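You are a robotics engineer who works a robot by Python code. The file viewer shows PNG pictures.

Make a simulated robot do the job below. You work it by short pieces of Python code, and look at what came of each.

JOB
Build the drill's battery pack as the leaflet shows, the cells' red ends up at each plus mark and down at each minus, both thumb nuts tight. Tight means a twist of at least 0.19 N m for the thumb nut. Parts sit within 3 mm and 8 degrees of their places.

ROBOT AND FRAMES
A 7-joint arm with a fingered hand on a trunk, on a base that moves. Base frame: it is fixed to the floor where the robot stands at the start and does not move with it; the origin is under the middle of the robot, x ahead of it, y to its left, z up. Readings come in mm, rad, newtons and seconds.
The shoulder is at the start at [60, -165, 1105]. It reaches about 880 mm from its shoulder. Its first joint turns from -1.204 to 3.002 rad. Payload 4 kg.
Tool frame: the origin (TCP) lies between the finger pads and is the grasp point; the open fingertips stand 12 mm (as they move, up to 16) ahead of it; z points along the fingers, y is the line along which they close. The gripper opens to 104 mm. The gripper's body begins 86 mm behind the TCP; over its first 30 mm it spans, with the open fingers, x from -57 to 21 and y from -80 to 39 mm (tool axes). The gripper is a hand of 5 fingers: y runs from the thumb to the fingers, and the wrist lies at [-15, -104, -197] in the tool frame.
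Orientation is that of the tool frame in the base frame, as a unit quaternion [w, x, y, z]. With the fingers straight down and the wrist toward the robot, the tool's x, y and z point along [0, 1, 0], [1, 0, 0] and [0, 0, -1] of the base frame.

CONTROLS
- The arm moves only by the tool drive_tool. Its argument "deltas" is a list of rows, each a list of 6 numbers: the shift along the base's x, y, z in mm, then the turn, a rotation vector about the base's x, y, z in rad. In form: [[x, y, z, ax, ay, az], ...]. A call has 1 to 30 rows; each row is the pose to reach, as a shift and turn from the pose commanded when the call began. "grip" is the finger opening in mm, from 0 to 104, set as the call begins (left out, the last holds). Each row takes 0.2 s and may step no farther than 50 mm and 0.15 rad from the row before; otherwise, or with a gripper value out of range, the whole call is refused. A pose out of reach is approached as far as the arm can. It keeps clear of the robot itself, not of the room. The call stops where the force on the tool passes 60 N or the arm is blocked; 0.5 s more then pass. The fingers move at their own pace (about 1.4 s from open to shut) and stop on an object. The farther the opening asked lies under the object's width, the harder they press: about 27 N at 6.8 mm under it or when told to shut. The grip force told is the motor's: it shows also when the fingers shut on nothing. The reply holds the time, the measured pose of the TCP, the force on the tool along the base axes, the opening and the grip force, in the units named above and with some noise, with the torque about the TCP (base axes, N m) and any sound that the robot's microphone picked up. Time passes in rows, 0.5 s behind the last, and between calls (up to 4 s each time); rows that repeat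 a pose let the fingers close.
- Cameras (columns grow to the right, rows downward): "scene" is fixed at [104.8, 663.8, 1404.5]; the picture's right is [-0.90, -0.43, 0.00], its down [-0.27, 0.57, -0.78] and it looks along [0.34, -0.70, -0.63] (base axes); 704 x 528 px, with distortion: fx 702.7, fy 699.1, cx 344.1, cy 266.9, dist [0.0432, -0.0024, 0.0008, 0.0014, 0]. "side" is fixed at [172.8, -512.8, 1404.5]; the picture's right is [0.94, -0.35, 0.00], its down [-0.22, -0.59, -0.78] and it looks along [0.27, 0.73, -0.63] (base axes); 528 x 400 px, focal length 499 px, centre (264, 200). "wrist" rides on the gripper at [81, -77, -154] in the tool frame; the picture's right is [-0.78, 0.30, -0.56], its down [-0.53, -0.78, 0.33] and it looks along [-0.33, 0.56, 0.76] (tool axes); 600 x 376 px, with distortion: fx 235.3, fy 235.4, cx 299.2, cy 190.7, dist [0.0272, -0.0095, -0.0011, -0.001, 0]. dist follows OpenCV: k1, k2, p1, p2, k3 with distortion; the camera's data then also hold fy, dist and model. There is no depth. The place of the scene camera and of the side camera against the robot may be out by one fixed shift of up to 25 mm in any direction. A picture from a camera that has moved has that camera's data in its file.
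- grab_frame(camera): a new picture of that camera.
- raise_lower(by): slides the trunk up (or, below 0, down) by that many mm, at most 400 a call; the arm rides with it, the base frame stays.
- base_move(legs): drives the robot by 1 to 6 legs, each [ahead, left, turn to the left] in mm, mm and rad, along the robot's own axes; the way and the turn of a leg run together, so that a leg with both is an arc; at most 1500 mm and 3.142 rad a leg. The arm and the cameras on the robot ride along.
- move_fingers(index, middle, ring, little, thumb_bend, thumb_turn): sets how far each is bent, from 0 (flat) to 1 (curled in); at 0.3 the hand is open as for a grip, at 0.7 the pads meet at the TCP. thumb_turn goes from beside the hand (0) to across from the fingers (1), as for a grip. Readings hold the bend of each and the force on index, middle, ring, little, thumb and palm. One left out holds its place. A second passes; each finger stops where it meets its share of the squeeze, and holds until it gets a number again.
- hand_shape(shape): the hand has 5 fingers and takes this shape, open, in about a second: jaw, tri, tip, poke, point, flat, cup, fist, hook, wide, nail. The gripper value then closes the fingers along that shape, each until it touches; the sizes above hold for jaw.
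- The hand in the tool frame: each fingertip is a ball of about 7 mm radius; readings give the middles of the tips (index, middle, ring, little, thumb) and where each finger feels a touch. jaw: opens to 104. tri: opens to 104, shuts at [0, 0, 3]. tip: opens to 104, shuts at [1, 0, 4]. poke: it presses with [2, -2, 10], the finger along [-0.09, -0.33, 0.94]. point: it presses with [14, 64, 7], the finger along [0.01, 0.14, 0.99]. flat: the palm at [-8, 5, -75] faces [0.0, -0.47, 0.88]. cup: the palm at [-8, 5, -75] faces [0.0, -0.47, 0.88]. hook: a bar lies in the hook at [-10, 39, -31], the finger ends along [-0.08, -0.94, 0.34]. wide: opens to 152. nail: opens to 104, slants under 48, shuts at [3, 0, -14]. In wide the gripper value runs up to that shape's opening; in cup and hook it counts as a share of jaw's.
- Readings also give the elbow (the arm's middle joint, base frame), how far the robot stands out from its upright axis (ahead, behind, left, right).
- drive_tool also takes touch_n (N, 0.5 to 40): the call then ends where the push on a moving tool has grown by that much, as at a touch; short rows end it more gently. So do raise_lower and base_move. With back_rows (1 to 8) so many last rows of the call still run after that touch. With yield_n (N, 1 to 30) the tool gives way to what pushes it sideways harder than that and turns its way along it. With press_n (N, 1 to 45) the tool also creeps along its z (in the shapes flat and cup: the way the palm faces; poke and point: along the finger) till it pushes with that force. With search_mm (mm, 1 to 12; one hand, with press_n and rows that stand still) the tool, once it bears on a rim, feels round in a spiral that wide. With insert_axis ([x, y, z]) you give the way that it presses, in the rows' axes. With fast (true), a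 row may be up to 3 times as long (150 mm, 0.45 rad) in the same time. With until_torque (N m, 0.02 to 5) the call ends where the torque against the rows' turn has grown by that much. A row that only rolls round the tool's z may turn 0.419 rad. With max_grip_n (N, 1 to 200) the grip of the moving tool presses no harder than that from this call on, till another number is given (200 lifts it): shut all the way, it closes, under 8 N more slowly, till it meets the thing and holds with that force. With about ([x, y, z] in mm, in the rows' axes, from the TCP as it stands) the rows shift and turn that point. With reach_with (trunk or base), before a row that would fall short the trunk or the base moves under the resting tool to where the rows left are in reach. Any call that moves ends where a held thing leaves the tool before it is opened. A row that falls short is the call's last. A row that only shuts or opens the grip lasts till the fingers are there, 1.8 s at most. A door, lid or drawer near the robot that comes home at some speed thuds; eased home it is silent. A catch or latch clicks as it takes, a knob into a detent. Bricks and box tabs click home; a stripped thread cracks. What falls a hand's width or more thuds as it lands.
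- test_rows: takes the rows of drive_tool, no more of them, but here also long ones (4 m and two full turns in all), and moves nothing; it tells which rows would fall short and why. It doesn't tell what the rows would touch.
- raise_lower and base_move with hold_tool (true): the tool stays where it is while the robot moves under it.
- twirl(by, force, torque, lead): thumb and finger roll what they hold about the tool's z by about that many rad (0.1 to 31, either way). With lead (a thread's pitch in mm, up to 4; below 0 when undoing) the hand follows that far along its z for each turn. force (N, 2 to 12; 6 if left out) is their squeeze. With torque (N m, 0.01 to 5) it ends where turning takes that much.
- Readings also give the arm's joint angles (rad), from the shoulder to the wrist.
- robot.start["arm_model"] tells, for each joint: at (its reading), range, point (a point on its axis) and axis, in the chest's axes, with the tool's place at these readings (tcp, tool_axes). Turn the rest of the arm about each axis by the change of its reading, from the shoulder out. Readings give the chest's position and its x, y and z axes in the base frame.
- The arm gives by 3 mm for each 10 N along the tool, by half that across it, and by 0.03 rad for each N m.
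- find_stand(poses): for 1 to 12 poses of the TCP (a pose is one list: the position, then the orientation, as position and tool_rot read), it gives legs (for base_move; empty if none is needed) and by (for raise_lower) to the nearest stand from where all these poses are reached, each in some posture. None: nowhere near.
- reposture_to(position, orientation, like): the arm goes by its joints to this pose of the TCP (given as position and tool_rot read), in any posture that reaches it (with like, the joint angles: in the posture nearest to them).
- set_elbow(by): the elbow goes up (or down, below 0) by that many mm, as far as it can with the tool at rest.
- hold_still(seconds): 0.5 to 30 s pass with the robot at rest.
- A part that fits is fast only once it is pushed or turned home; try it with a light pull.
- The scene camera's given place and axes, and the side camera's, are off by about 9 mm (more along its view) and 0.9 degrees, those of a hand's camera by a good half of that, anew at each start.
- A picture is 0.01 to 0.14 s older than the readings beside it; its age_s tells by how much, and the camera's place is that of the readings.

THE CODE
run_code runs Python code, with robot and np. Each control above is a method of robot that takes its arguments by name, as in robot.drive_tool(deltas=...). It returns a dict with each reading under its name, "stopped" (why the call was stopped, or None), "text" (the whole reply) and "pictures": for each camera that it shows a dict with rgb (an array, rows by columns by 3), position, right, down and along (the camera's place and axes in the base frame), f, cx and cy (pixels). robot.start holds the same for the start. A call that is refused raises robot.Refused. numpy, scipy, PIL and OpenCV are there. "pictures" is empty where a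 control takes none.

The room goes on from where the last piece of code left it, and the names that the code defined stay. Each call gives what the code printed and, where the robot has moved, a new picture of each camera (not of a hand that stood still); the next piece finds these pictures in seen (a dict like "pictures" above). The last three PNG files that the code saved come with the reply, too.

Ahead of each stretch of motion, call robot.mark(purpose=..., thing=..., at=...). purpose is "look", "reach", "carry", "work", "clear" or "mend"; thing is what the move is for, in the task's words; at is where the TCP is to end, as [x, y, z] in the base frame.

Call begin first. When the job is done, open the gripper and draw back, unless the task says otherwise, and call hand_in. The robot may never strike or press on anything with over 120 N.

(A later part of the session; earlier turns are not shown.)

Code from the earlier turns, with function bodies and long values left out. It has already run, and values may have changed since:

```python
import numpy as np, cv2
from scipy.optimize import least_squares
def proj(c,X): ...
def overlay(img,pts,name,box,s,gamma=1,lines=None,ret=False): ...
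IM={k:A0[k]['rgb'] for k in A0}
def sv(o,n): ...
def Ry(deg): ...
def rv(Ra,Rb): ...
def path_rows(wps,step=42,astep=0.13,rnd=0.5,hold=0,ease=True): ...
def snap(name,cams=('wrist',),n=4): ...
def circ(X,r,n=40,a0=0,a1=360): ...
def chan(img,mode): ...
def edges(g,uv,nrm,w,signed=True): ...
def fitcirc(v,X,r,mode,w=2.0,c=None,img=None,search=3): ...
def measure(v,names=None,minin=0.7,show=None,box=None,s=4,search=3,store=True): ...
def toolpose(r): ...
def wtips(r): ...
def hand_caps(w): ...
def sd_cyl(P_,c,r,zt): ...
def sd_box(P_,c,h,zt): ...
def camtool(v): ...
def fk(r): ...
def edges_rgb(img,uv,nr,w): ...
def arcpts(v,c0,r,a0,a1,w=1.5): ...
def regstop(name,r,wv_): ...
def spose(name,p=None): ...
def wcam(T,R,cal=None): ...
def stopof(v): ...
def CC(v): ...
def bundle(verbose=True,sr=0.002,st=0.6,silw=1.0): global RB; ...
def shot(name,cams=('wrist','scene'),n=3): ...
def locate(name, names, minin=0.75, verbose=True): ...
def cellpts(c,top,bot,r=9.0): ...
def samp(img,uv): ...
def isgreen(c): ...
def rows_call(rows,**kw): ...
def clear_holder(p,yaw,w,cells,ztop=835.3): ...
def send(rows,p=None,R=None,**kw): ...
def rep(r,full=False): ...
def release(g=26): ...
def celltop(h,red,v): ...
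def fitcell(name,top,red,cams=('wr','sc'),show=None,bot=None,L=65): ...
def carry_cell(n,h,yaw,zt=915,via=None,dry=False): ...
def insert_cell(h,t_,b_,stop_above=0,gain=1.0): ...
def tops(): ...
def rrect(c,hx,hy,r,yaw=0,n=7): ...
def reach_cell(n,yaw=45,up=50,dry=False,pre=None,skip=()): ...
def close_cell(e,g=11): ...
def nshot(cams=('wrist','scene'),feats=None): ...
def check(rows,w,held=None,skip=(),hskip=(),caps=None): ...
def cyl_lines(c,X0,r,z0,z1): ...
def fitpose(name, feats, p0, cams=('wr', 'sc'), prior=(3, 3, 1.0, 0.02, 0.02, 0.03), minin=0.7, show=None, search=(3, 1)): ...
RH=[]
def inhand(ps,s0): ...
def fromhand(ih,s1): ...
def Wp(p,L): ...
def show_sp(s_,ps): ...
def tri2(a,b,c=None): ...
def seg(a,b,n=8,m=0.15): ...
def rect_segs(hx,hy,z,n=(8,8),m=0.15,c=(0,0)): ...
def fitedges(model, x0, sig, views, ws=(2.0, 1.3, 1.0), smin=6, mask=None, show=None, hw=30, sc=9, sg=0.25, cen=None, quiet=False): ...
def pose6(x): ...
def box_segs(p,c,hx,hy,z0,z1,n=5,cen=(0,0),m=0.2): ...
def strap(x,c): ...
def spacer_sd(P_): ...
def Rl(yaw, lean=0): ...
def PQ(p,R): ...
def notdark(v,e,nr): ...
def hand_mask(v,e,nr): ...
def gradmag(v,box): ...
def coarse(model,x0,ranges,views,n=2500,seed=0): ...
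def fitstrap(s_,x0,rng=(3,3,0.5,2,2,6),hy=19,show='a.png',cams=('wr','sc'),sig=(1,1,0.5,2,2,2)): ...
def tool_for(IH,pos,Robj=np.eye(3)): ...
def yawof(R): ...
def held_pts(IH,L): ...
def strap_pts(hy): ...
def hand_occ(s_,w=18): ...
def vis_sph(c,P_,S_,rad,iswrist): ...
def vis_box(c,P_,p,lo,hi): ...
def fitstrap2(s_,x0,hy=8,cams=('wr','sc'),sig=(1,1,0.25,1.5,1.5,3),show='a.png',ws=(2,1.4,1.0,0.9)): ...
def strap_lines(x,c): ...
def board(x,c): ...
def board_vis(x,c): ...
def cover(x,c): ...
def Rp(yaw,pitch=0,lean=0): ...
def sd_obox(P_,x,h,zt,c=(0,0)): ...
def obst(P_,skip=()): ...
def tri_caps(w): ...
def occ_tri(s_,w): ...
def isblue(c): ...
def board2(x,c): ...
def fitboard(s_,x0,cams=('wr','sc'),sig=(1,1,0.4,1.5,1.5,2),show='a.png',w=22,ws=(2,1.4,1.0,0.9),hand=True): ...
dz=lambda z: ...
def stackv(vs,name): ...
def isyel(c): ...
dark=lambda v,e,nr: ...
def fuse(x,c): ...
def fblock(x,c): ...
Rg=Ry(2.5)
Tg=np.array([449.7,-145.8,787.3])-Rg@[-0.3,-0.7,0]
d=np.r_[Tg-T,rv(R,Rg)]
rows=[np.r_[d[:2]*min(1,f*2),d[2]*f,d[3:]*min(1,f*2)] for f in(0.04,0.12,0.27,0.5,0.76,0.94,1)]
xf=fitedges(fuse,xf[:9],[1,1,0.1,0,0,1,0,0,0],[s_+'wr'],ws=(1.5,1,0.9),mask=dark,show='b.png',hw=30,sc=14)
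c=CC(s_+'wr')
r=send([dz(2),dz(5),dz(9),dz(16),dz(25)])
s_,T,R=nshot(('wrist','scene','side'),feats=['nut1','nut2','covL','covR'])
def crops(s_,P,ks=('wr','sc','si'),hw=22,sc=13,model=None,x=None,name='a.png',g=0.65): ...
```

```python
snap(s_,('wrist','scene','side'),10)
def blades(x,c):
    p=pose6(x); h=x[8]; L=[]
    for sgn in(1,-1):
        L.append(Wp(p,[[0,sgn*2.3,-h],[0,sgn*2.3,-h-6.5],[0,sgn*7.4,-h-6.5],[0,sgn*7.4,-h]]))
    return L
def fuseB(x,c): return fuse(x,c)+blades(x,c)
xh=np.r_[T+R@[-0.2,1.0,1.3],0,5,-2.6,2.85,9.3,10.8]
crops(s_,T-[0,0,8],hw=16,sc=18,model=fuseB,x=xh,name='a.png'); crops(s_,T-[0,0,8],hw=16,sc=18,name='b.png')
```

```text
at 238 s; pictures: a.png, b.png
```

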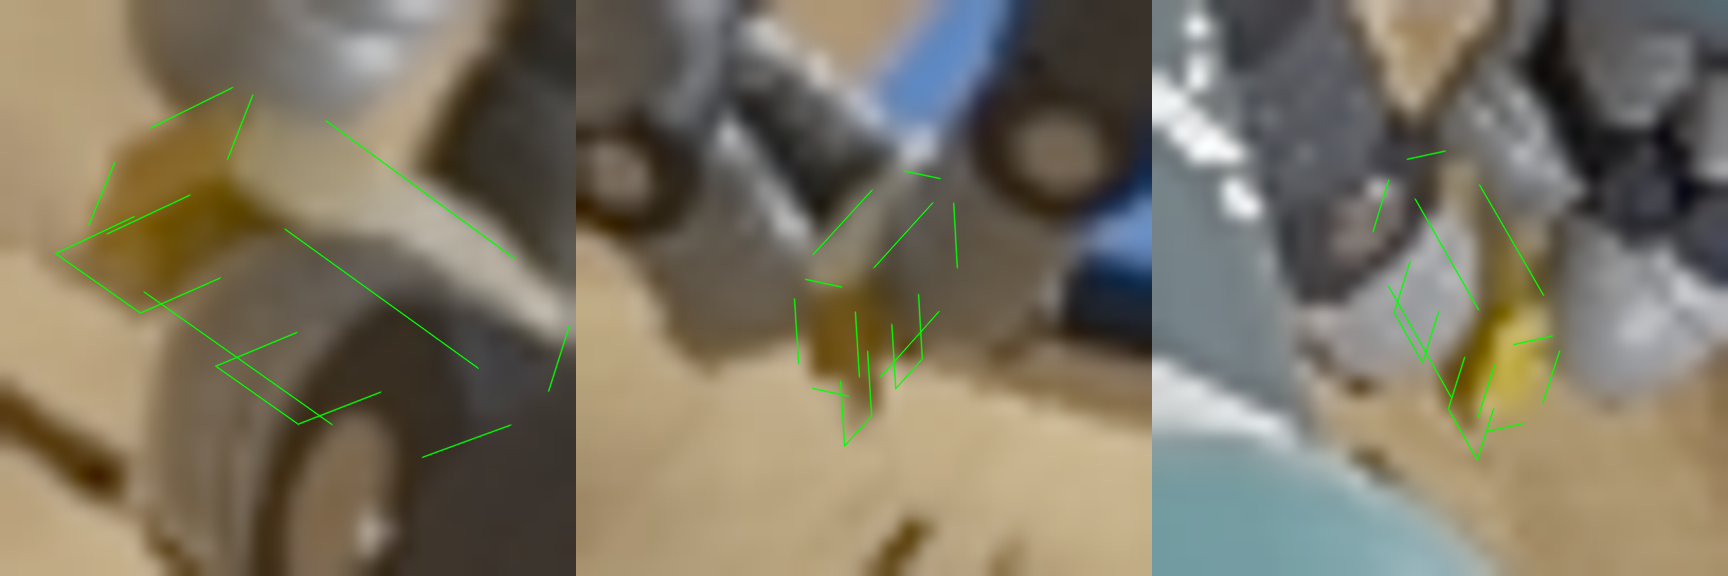

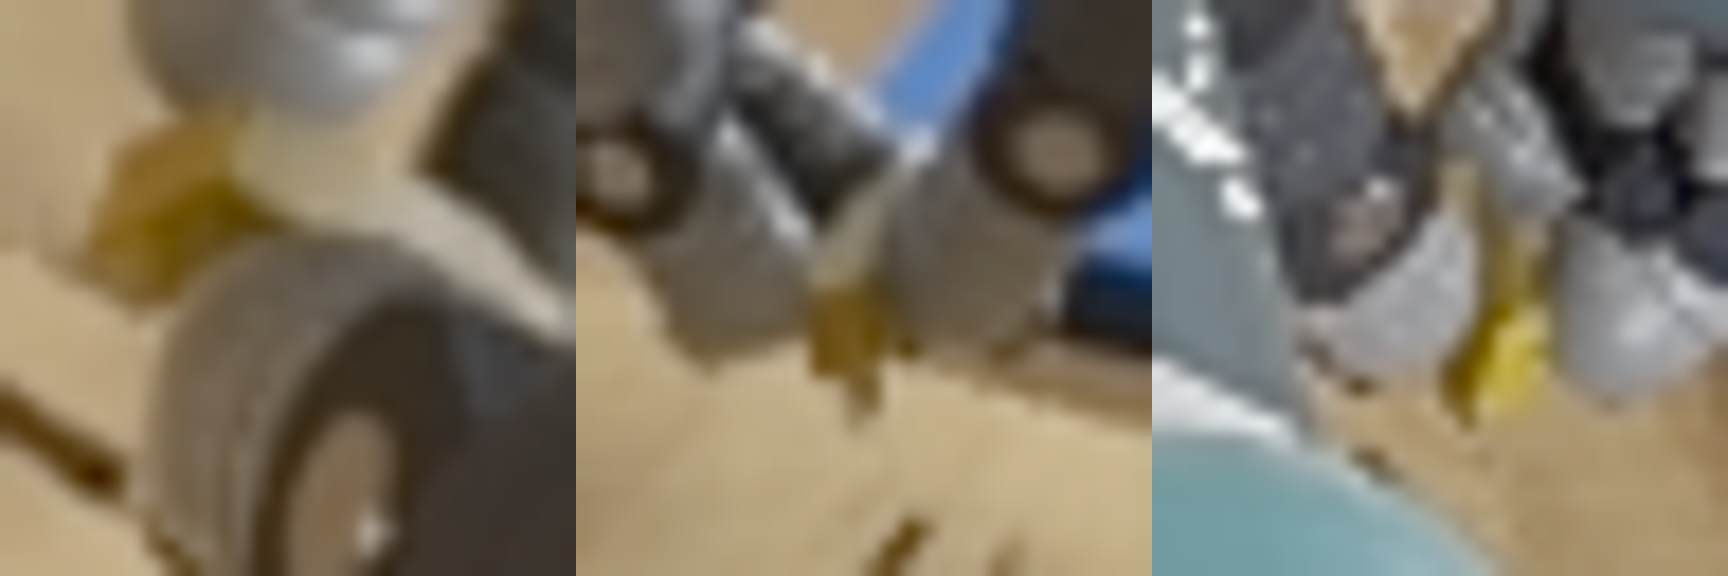

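```python
def cpx(v,P,X_,Y_,hw=16,sc=18):
    u_=proj(CC(v),P)[0].round(); return (np.array([X_,Y_])+.5)/sc-.5+u_-hw
P0=T-[0,0,8]
pts=[('wr',235,180,(-1,1,0)),('wr',255,105,(1,1,0)),('wr',118,158,(1,1,1)),('wr',92,235,(-1,1,1)),('wr',50,262,(0,'o',2)),
('sc',236,283,(1,1,0)),('sc',296,293,(-1,1,0)),('sc',236,372,(1,1,1)),('sc',289,382,(-1,1,1)),('sc',282,428,(0,'o',2)),
('si',343,320,(-1,-1,0)),('si',396,305,(1,-1,0)),('si',326,412,(-1,-1,1)),('si',378,400,(1,-1,1)),('si',316,432,(0,'m',2))]
def loc(k,x):
    if k[2]==2: return [0,7.3 if k[1]=='o' else -7.3,-10.8-x[6]]
    return [k[0]*2.8,k[1]*9.3,-10.8*k[2]]
def res(x):
    p=pose6(x); return np.r_[np.concatenate([proj(CC(s_+v),Wp(p,loc(k,x)))[0]-cpx(s_+v,P0,a,b) for v,a,b,k in pts])/0.4,(x[6]-6.3)/0.7,x[3]/2]
so=least_squares(res,np.r_[xh[:6],6.3]); print(so.x.round(2),(so.fun[:-2]*0.4).round(1)); print(np.sqrt(np.diag(np.linalg.inv(so.jac.T@so.jac))).round(2))
xh[:6]=so.x[:6]; xh[6]=2.8; print(inhand(pose6(xh),s_)[0],yawof(R))
crops(s_,T-[0,0,8],hw=16,sc=18,model=fuseB,x=xh,name='a.png')
```

```text
[ 450.35 -144.95  813.22   -0.22    4.1     0.46    6.54] [-0.8  0.8  0.2 -1.3  0.2 -0.6 -0.6  1.2  0.5 -0.1 -0.4 -1.  -0.3 -0.9 -0.1  0.1  0.4  0.2 -0.2  0.3 -0.1  0.3  0.4  0.2 -0.6  0.1 -0.  -0.2  0.2  0.3]
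[0.22 0.16 0.26 0.9  1.07 1.03 0.4 ]
[ 0.66  0.03 -0.79] 2.444055362920843
at 238 s; pictures: a.png
```

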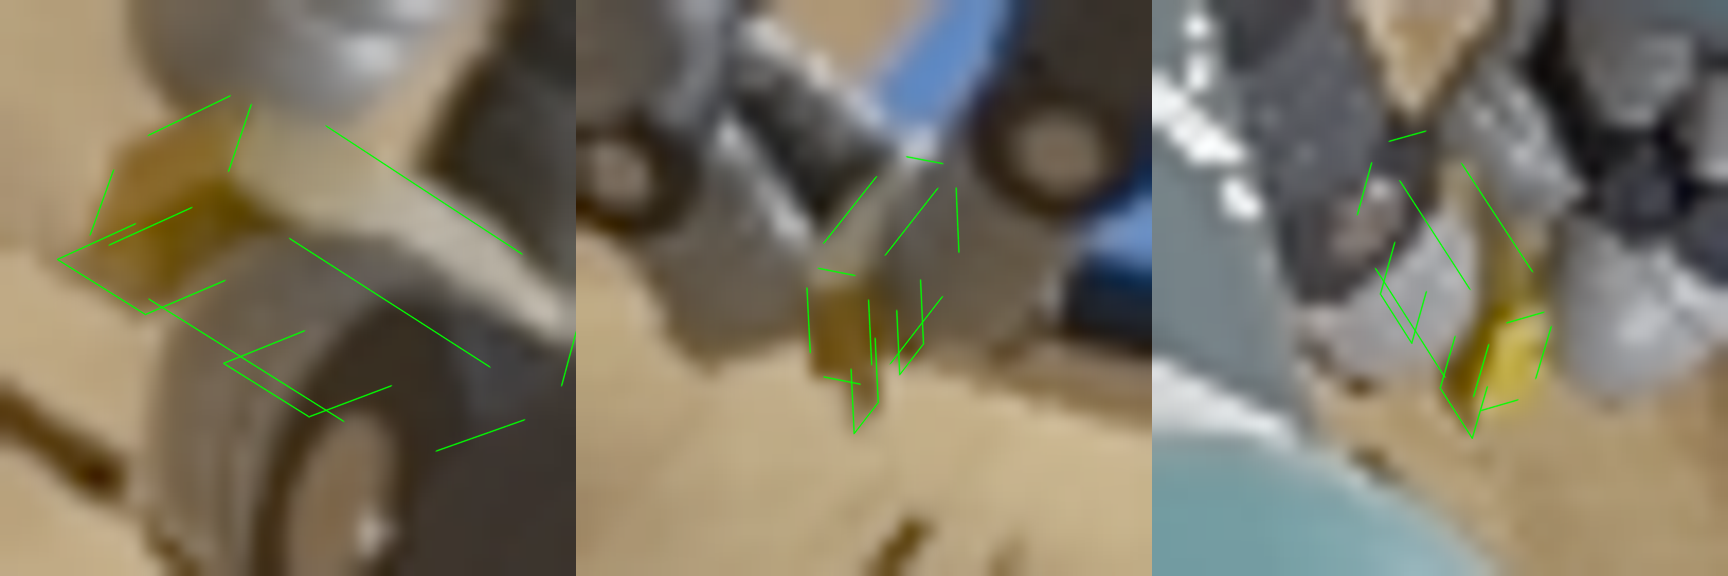

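```python
xh[:6]=np.r_[T+R@[0.3,0.4,0.3],0,4.5,-0.6]
IH=inhand(pose6(xh),s_)
SK=np.array([404.55,249.35-31.6,856.5])
Tn,Rn=tool_for(IH,SK+[0,0,17.3+4]); print(Tn,yawof(Rn),Rn[:,2])
CB=np.array([-0.8,-0.9,-1.0])
rows,p_,R_=path_rows([(np.array([445,-105,865.]),None),(np.array([412,165,915.]),Rn),(np.r_[Tn[:2]+CB[:2],907],Rn,30),(Tn+CB,Rn,14)])
hp=np.array([[a,b,z] for a in(-9.5,0,9.5) for b in(-3,3) for z in(0,11,18)],float)
m=check(rows,6,held=hp,caps=tri_caps)
if m>2:
    r=send(rows); print(r['fingertips'])
    s_,T,R=nshot(('wrist','scene','side'),feats=RH); snap(s_,('wrist','scene'),10)
    xh[:6]=fromhand(IH,s_); xh[3:6]=np.degrees(xh[3:6]); print(xh)
    def sock(c): 
        p=np.r_[SK,0,0,0]; L=[[[5.8,12,0],[-5.8,12,0],[-5.8,-12,0],[5.8,-12,0],[5.8,12,0]]]+[[[a*1.35,q+b*3.2,0] for a,b in((1,1),(-1,1),(-1,-1),(1,-1),(1,1))] for q in(4.86,-4.86)]
        return [Wp(p,l) for l in L]
    fs_=lambda x,c: fuseB(x,c)+sock(c)
    crops(s_,SK+[0,0,8],ks=('wr','sc'),hw=22,sc=18,model=fs_,x=xh,name='a.png',g=0.55); crops(s_,SK+[0,0,8],ks=('wr','sc'),hw=22,sc=18,name='b.png',g=0.55)
```

```text
[404.14 217.43 878.07] 3.05316500841228 [ 0.08  0.   -1.  ]
rows 14 clear [('held-board', 3.5, 14.0), ('board', 10.2, 14.0), ('held-strap3', 11.5, 14.0), ('held-sR', 11.6, 10.6), ('held-strap2', 12.6, 14.0)]
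t 241.0 pos [405.2 217.3 878.7] d [1.86 0.77 1.63] drot [ 0.03  0.05 -0.05] F [-0.5, -0.1, 0.8] M [0.01, 0.01, 0.01] w 6.1 g 11.4 ff [4.1, 4.3, 0.0, 0.0, 8.4, 0.1] 
    touch: [[9.2, 4.2, 2.6], [-7.5, 3.1, 1.5], -, -, [-0.1, -2.7, 3.2]]
[[9.3, 9.3, 3.8], [-9.0, 7.5, 3.1], [-24.9, -5.4, -66.0], [-37.2, -5.6, -71.4], [0.1, -7.4, 2.0]]
p66 n 9 rms 0.07 true [404.59 218.77 879.07] true-cmd [1.25 2.24 2.  ] [ 0.07  0.04 -0.14] true-read [-0.61  1.47  0.37]
[405.   219.09 878.8    0.07   0.04  -0.14   2.8    9.3   10.8 ]
at 241 s; pictures: scene, wrist, side, a.png, b.png
```

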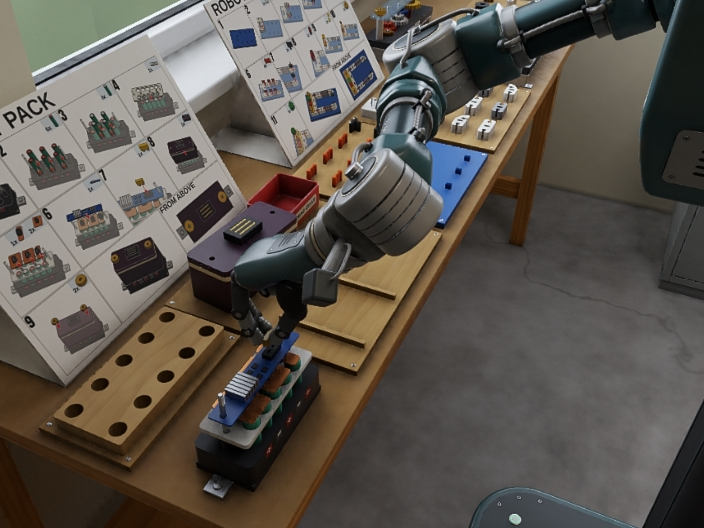

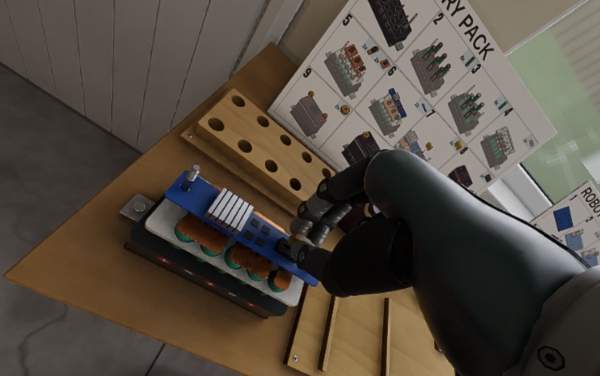

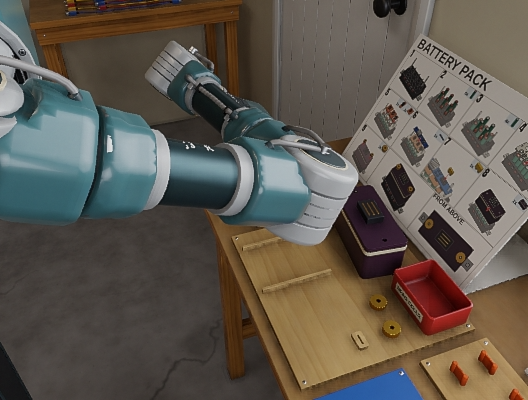

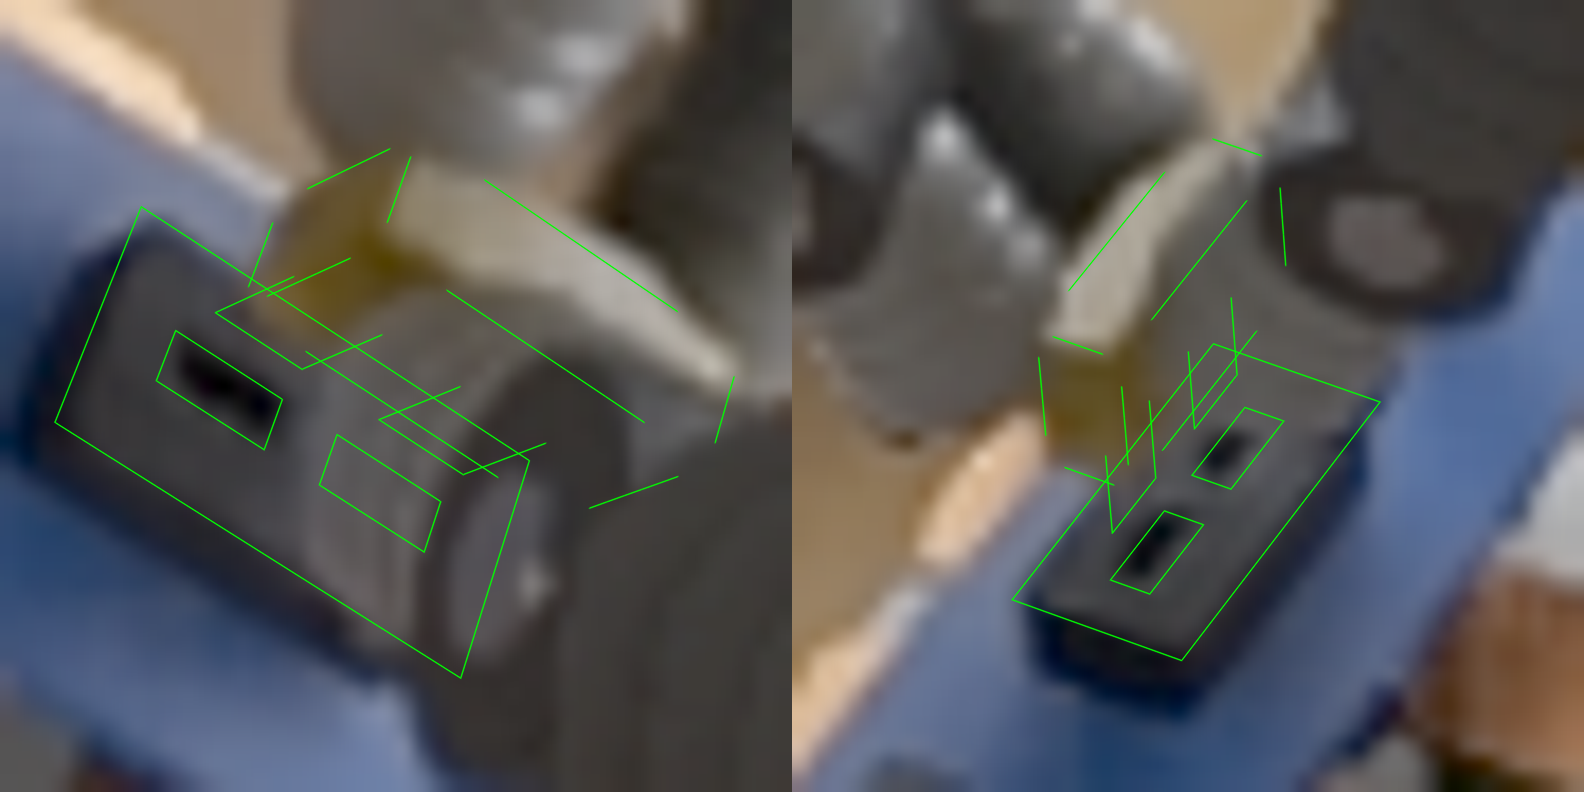

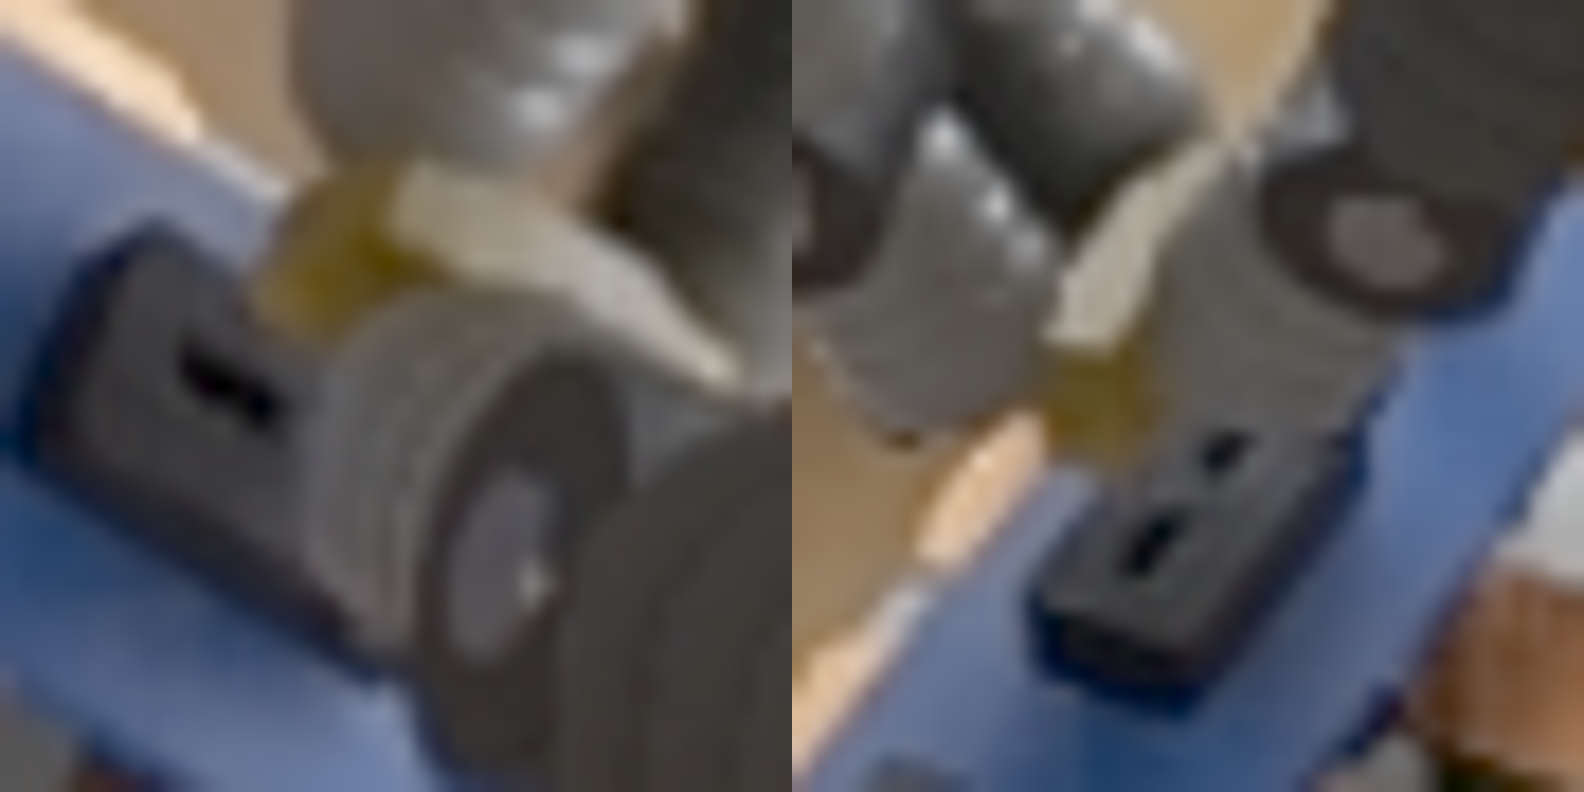

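```python
xh[:6]=[405.0,218.85,878.8,0,0,-0.14]; IH=inhand(pose6(xh),s_); SK=np.array([404.8,217.6,856.5])
r=send([[-0.15,-1.0,-1.5],[-0.2,-1.25,-3.8],[-0.2,-1.25,-3.8]],touch_n=2.5)
s_,T,R=nshot(('wrist','scene'),feats=RH); snap(s_,('wrist','scene'),10)
xh[:6]=fromhand(IH,s_); xh[3:6]=np.degrees(xh[3:6]); print(xh, 'need',SK+[0,0,17.3]-xh[:3])
crops(s_,SK+[0,0,8],ks=('wr','sc'),hw=22,sc=18,model=fs_,x=xh,name='a.png',g=0.55); crops(s_,SK+[0,0,8],ks=('wr','sc'),hw=22,sc=18,name='b.png',g=0.55)
```

```text
t 242.5 pos [405.2 216.6 875.1] d [2.06 1.32 1.83] drot [-0.05 -0.04 -0.05] F [-0.7, -0.1, 1.7] M [-0.03, 0.0, 0.0] w 6.1 g 12.0 ff [4.2, 4.3, 0.0, 0.1, 8.7, 0.1] 
    touch: [[9.8, 4.6, 2.6], [-7.8, 3.2, 1.9], -, -, [-0.1, -1.3, 2.9]]
p67 n 9 rms 0.07 true [404.2  217.43 874.61] true-cmd [1.06 2.15 1.34] [ 0.04  0.02 -0.2 ] true-read [-1.    0.83 -0.49]
[404.61 217.51 874.35  -0.03  -0.02  -0.2    2.8    9.3   10.8 ] need [ 0.19  0.09 -0.55]
at 242 s; pictures: scene, wrist, side, a.png, b.png
```

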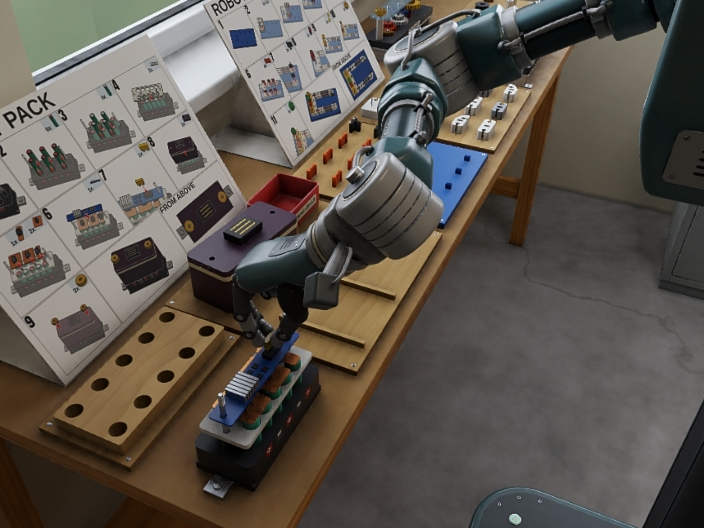

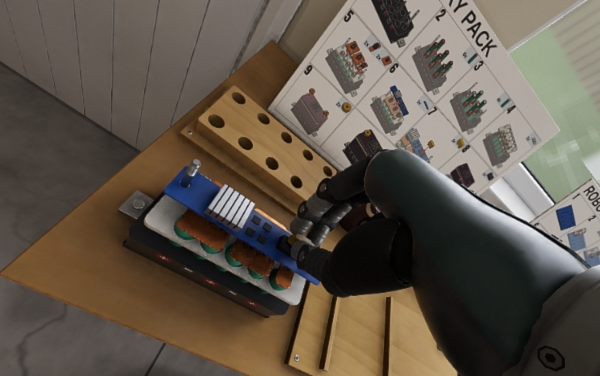

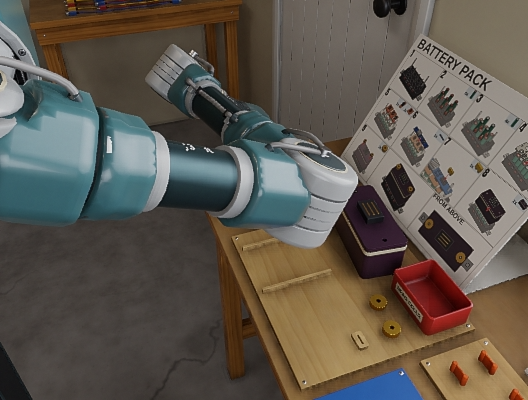

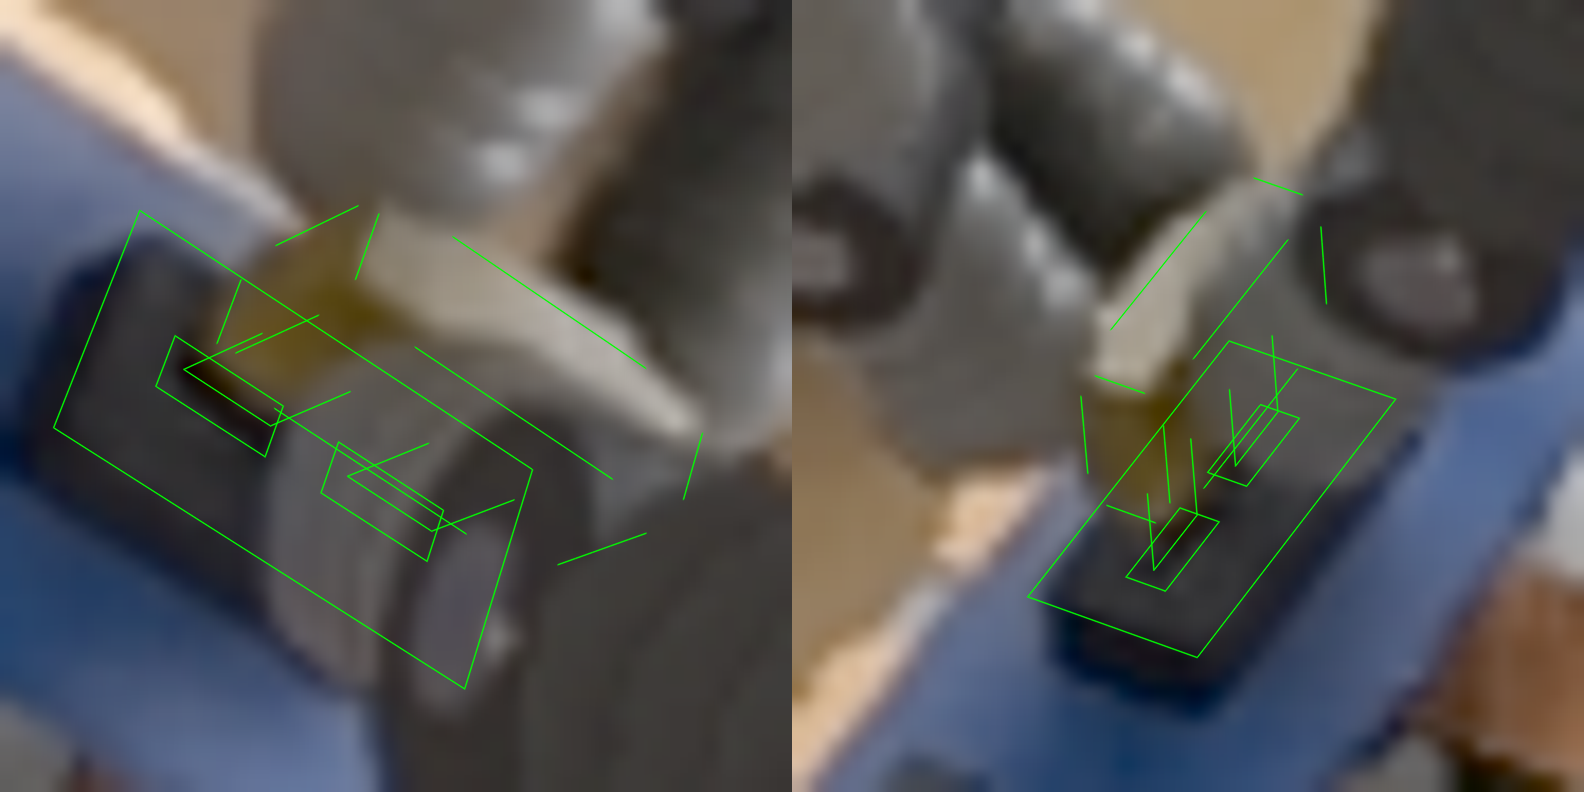

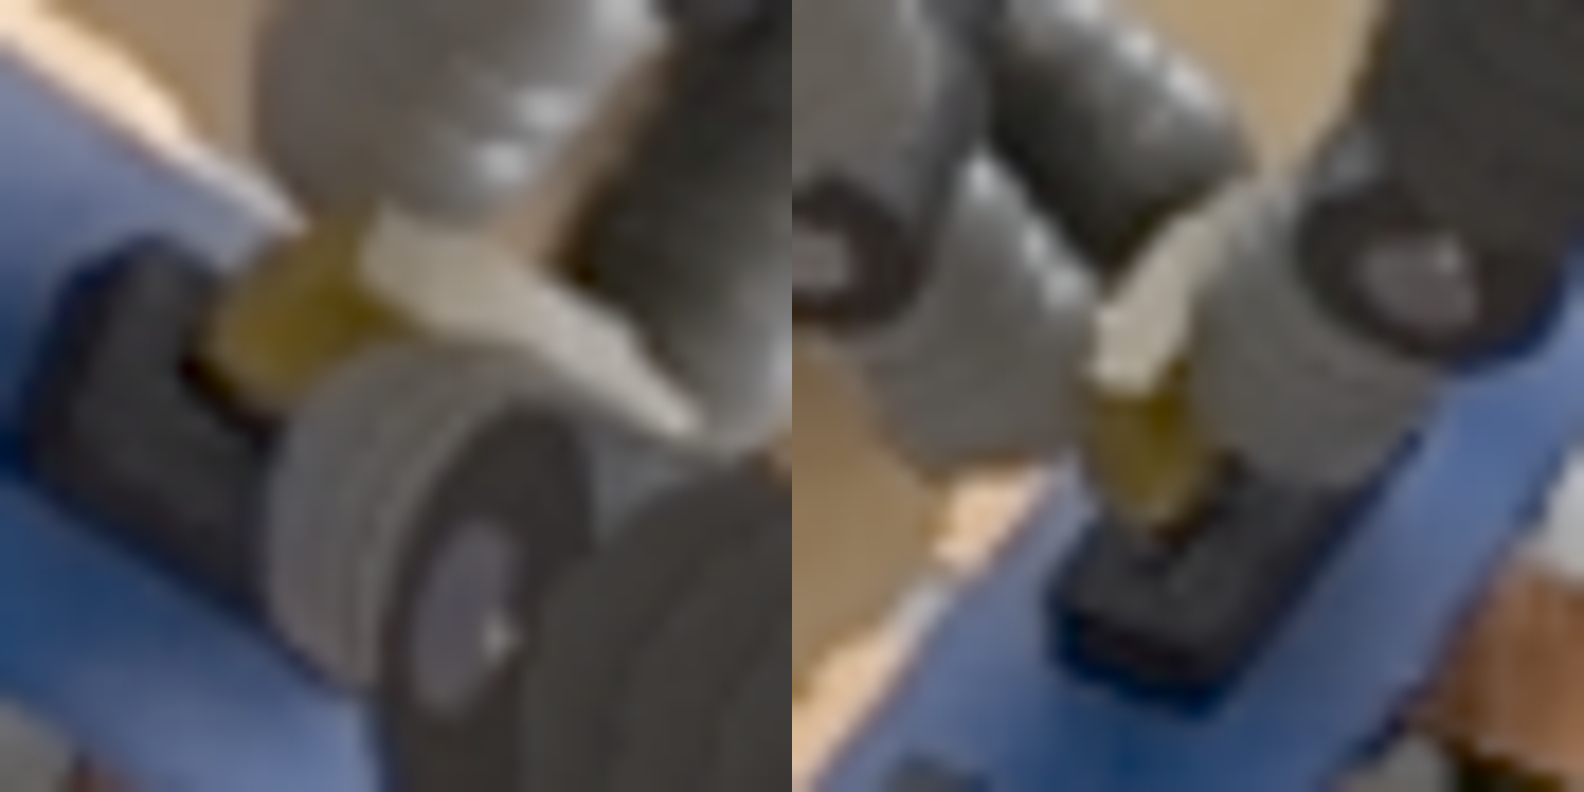

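```python
r=send([[0.15,0.05,-z] for z in(1,2,3.2,4.5,6,7.5)],touch_n=3); print(r['fingertips'])
def lookf():
    global s_,T,R
    s_,T,R=nshot(('wrist','scene'),feats=RH); snap(s_,('wrist','scene'),8)
    xh[:6]=fromhand(IH,s_); xh[3:6]=np.degrees(xh[3:6]); print(xh, 'to seat',SK+[0,0,10.8]-xh[:3])
    crops(s_,SK+[0,0,8],ks=('wr','sc'),hw=22,sc=18,model=fs_,x=xh,name='a.png',g=0.55); crops(s_,SK+[0,0,8],ks=('wr','sc'),hw=22,sc=18,name='b.png',g=0.55)
lookf()
```

```text
t 243.9 pos [403.1 216.9 872.4] d [-0.19  1.57  0.59] drot [ 0.03  0.05 -0.05] F [0.0, 0.2, 1.4] M [0.0, 0.01, 0.02] w 6.5 g 12.5 ff [5.0, 4.5, 0.0, 0.1, 9.4, 0.0] STOP
    touch: [[8.4, 3.9, 3.5], [-8.8, 2.8, 2.9], -, -, [-0.2, -3.1, 2.5]]
    stopped in row 5: the force on the tool changed by as much as was asked; the commanded pose now lies on the row's line, as far along as the tool got
[[8.0, 8.1, 3.7], [-9.0, 7.5, 3.1], [-25.6, -3.5, -65.6], [-37.2, -5.6, -71.4], [-0.2, -8.2, 1.9]]
p68 n 9 rms 0.07 true [403.72 217.02 872.59] true-cmd [0.42 1.69 0.78] [ 0.07  0.04 -0.19] true-read [0.62 0.12 0.19]
[404.13 217.1  872.32  -0.     0.    -0.19   2.8    9.3   10.8 ] to seat [ 0.67  0.5  -5.02]
at 244 s; pictures: scene, wrist, side, a.png, b.png
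```

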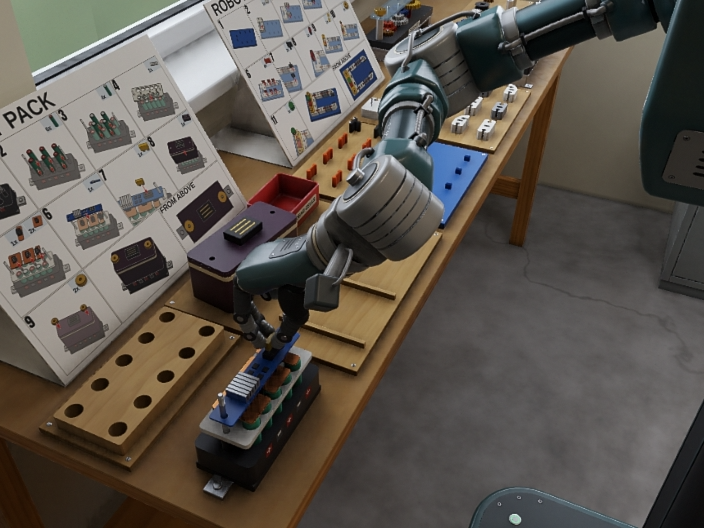

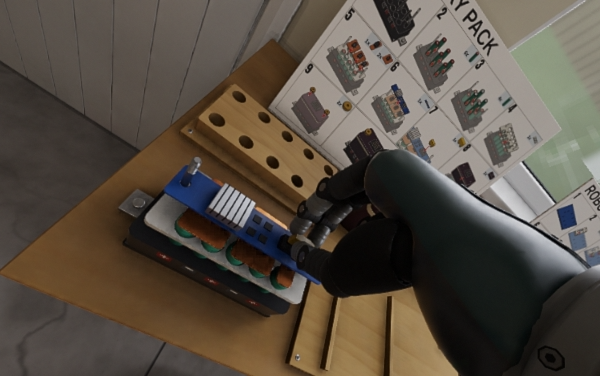

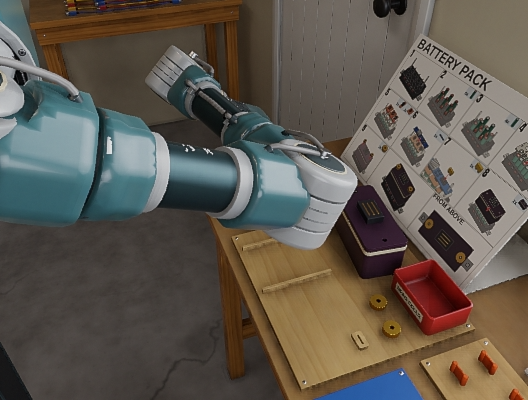

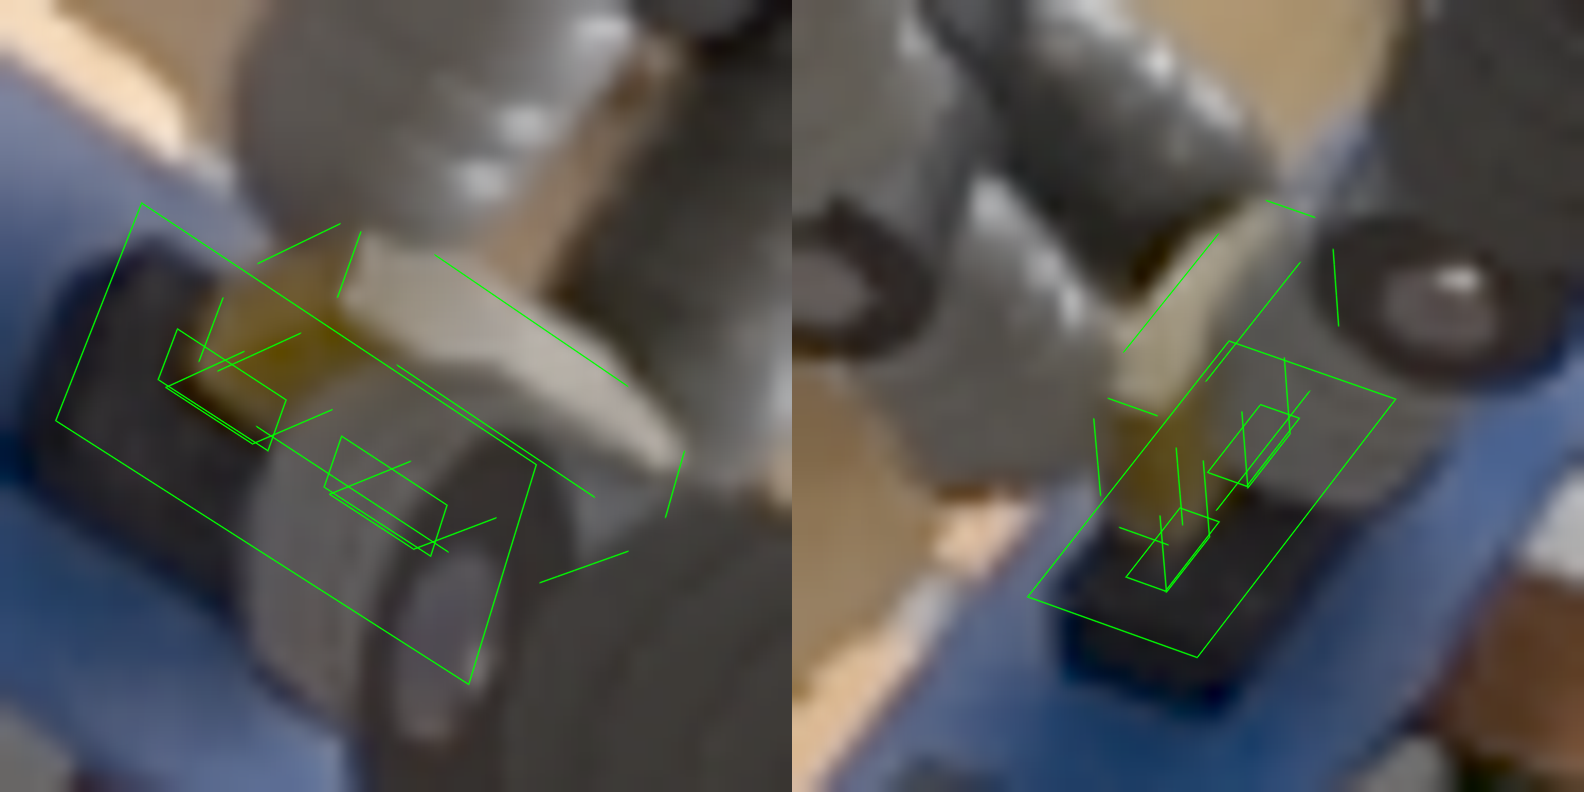

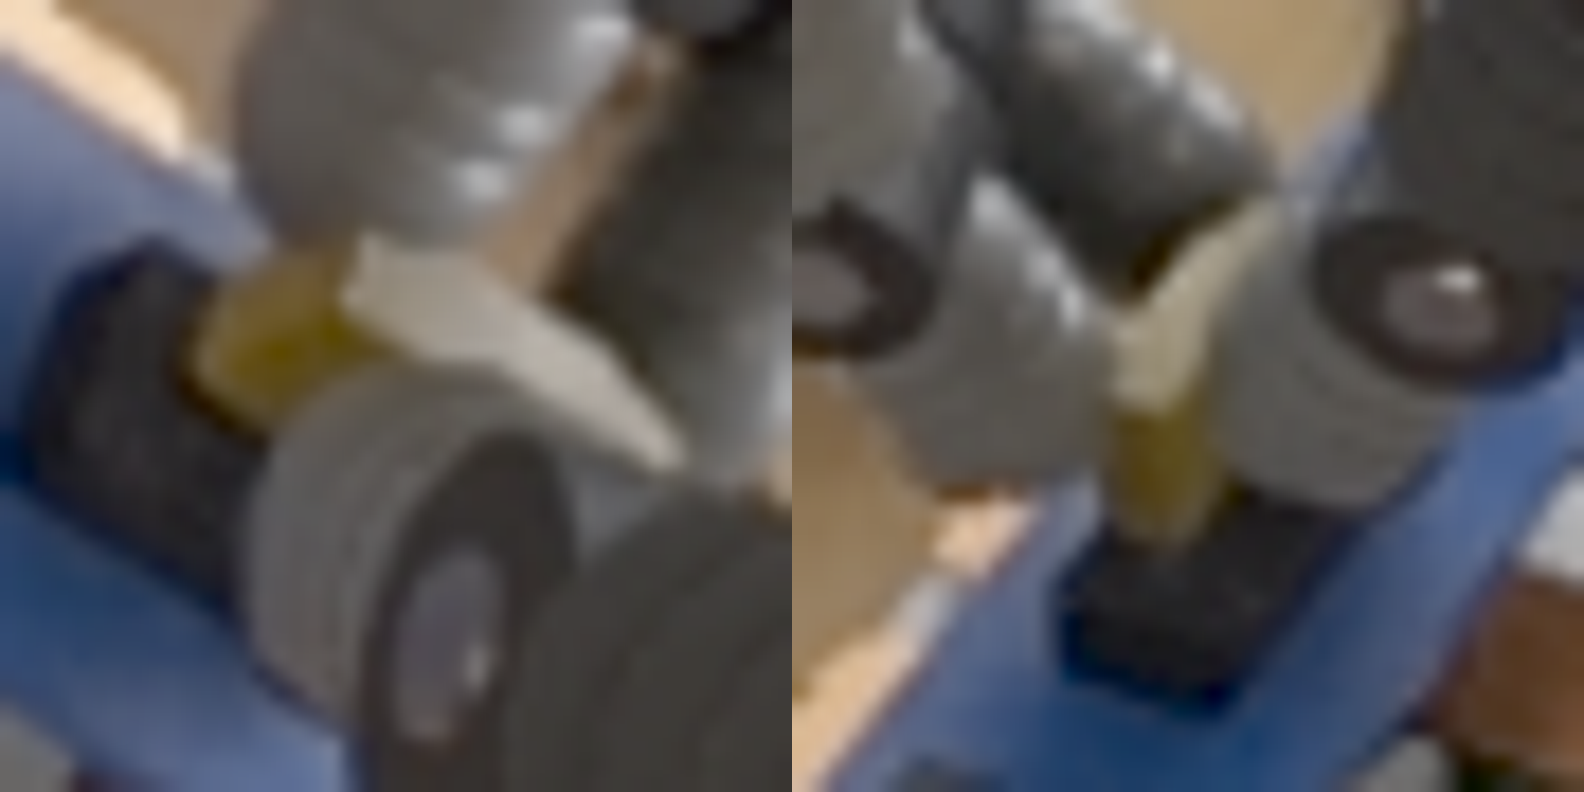

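```python
robot.mark(purpose='work',thing='fuse',at=[404.3,217.5,867.6])
r=send([[0.5,0.3,-z] for z in(0.8,1.8,3,4.2,5.4,6.6)],touch_n=7); print(r['fingertips'])
lookf()
```

```text
t 245.9 pos [404.8 216.6 870.3] d [1.01 0.97 0.6 ] drot [ 0.03  0.05 -0.05] F [-0.4, 0.3, 1.1] M [0.01, 0.0, 0.0] w 6.2 g 12.8 ff [5.3, 4.7, 0.1, 0.1, 10.2, 0.0] STOP
    touch: [[9.6, 3.9, 1.3], [-8.8, 3.4, 2.4], -, -, [0.3, -2.4, 2.3]]
    stopped in row 6: the force on the tool changed by as much as was asked; the commanded pose now lies on the row's line, as far along as the tool got
[[8.0, 8.1, 3.7], [-9.0, 7.5, 3.1], [-25.6, -3.5, -65.6], [-37.2, -5.6, -71.4], [-0.2, -8.2, 1.9]]
p69 n 9 rms 0.08 true [404.35 217.21 870.88] true-cmd [0.55 1.59 1.18] [ 0.07  0.07 -0.12] true-read [-0.45  0.61  0.58]
[404.76 217.29 870.61  -0.     0.04  -0.13   2.8    9.3   10.8 ] to seat [ 0.04  0.31 -3.31]
at 246 s; pictures: scene, wrist, side, a.png, b.png
```

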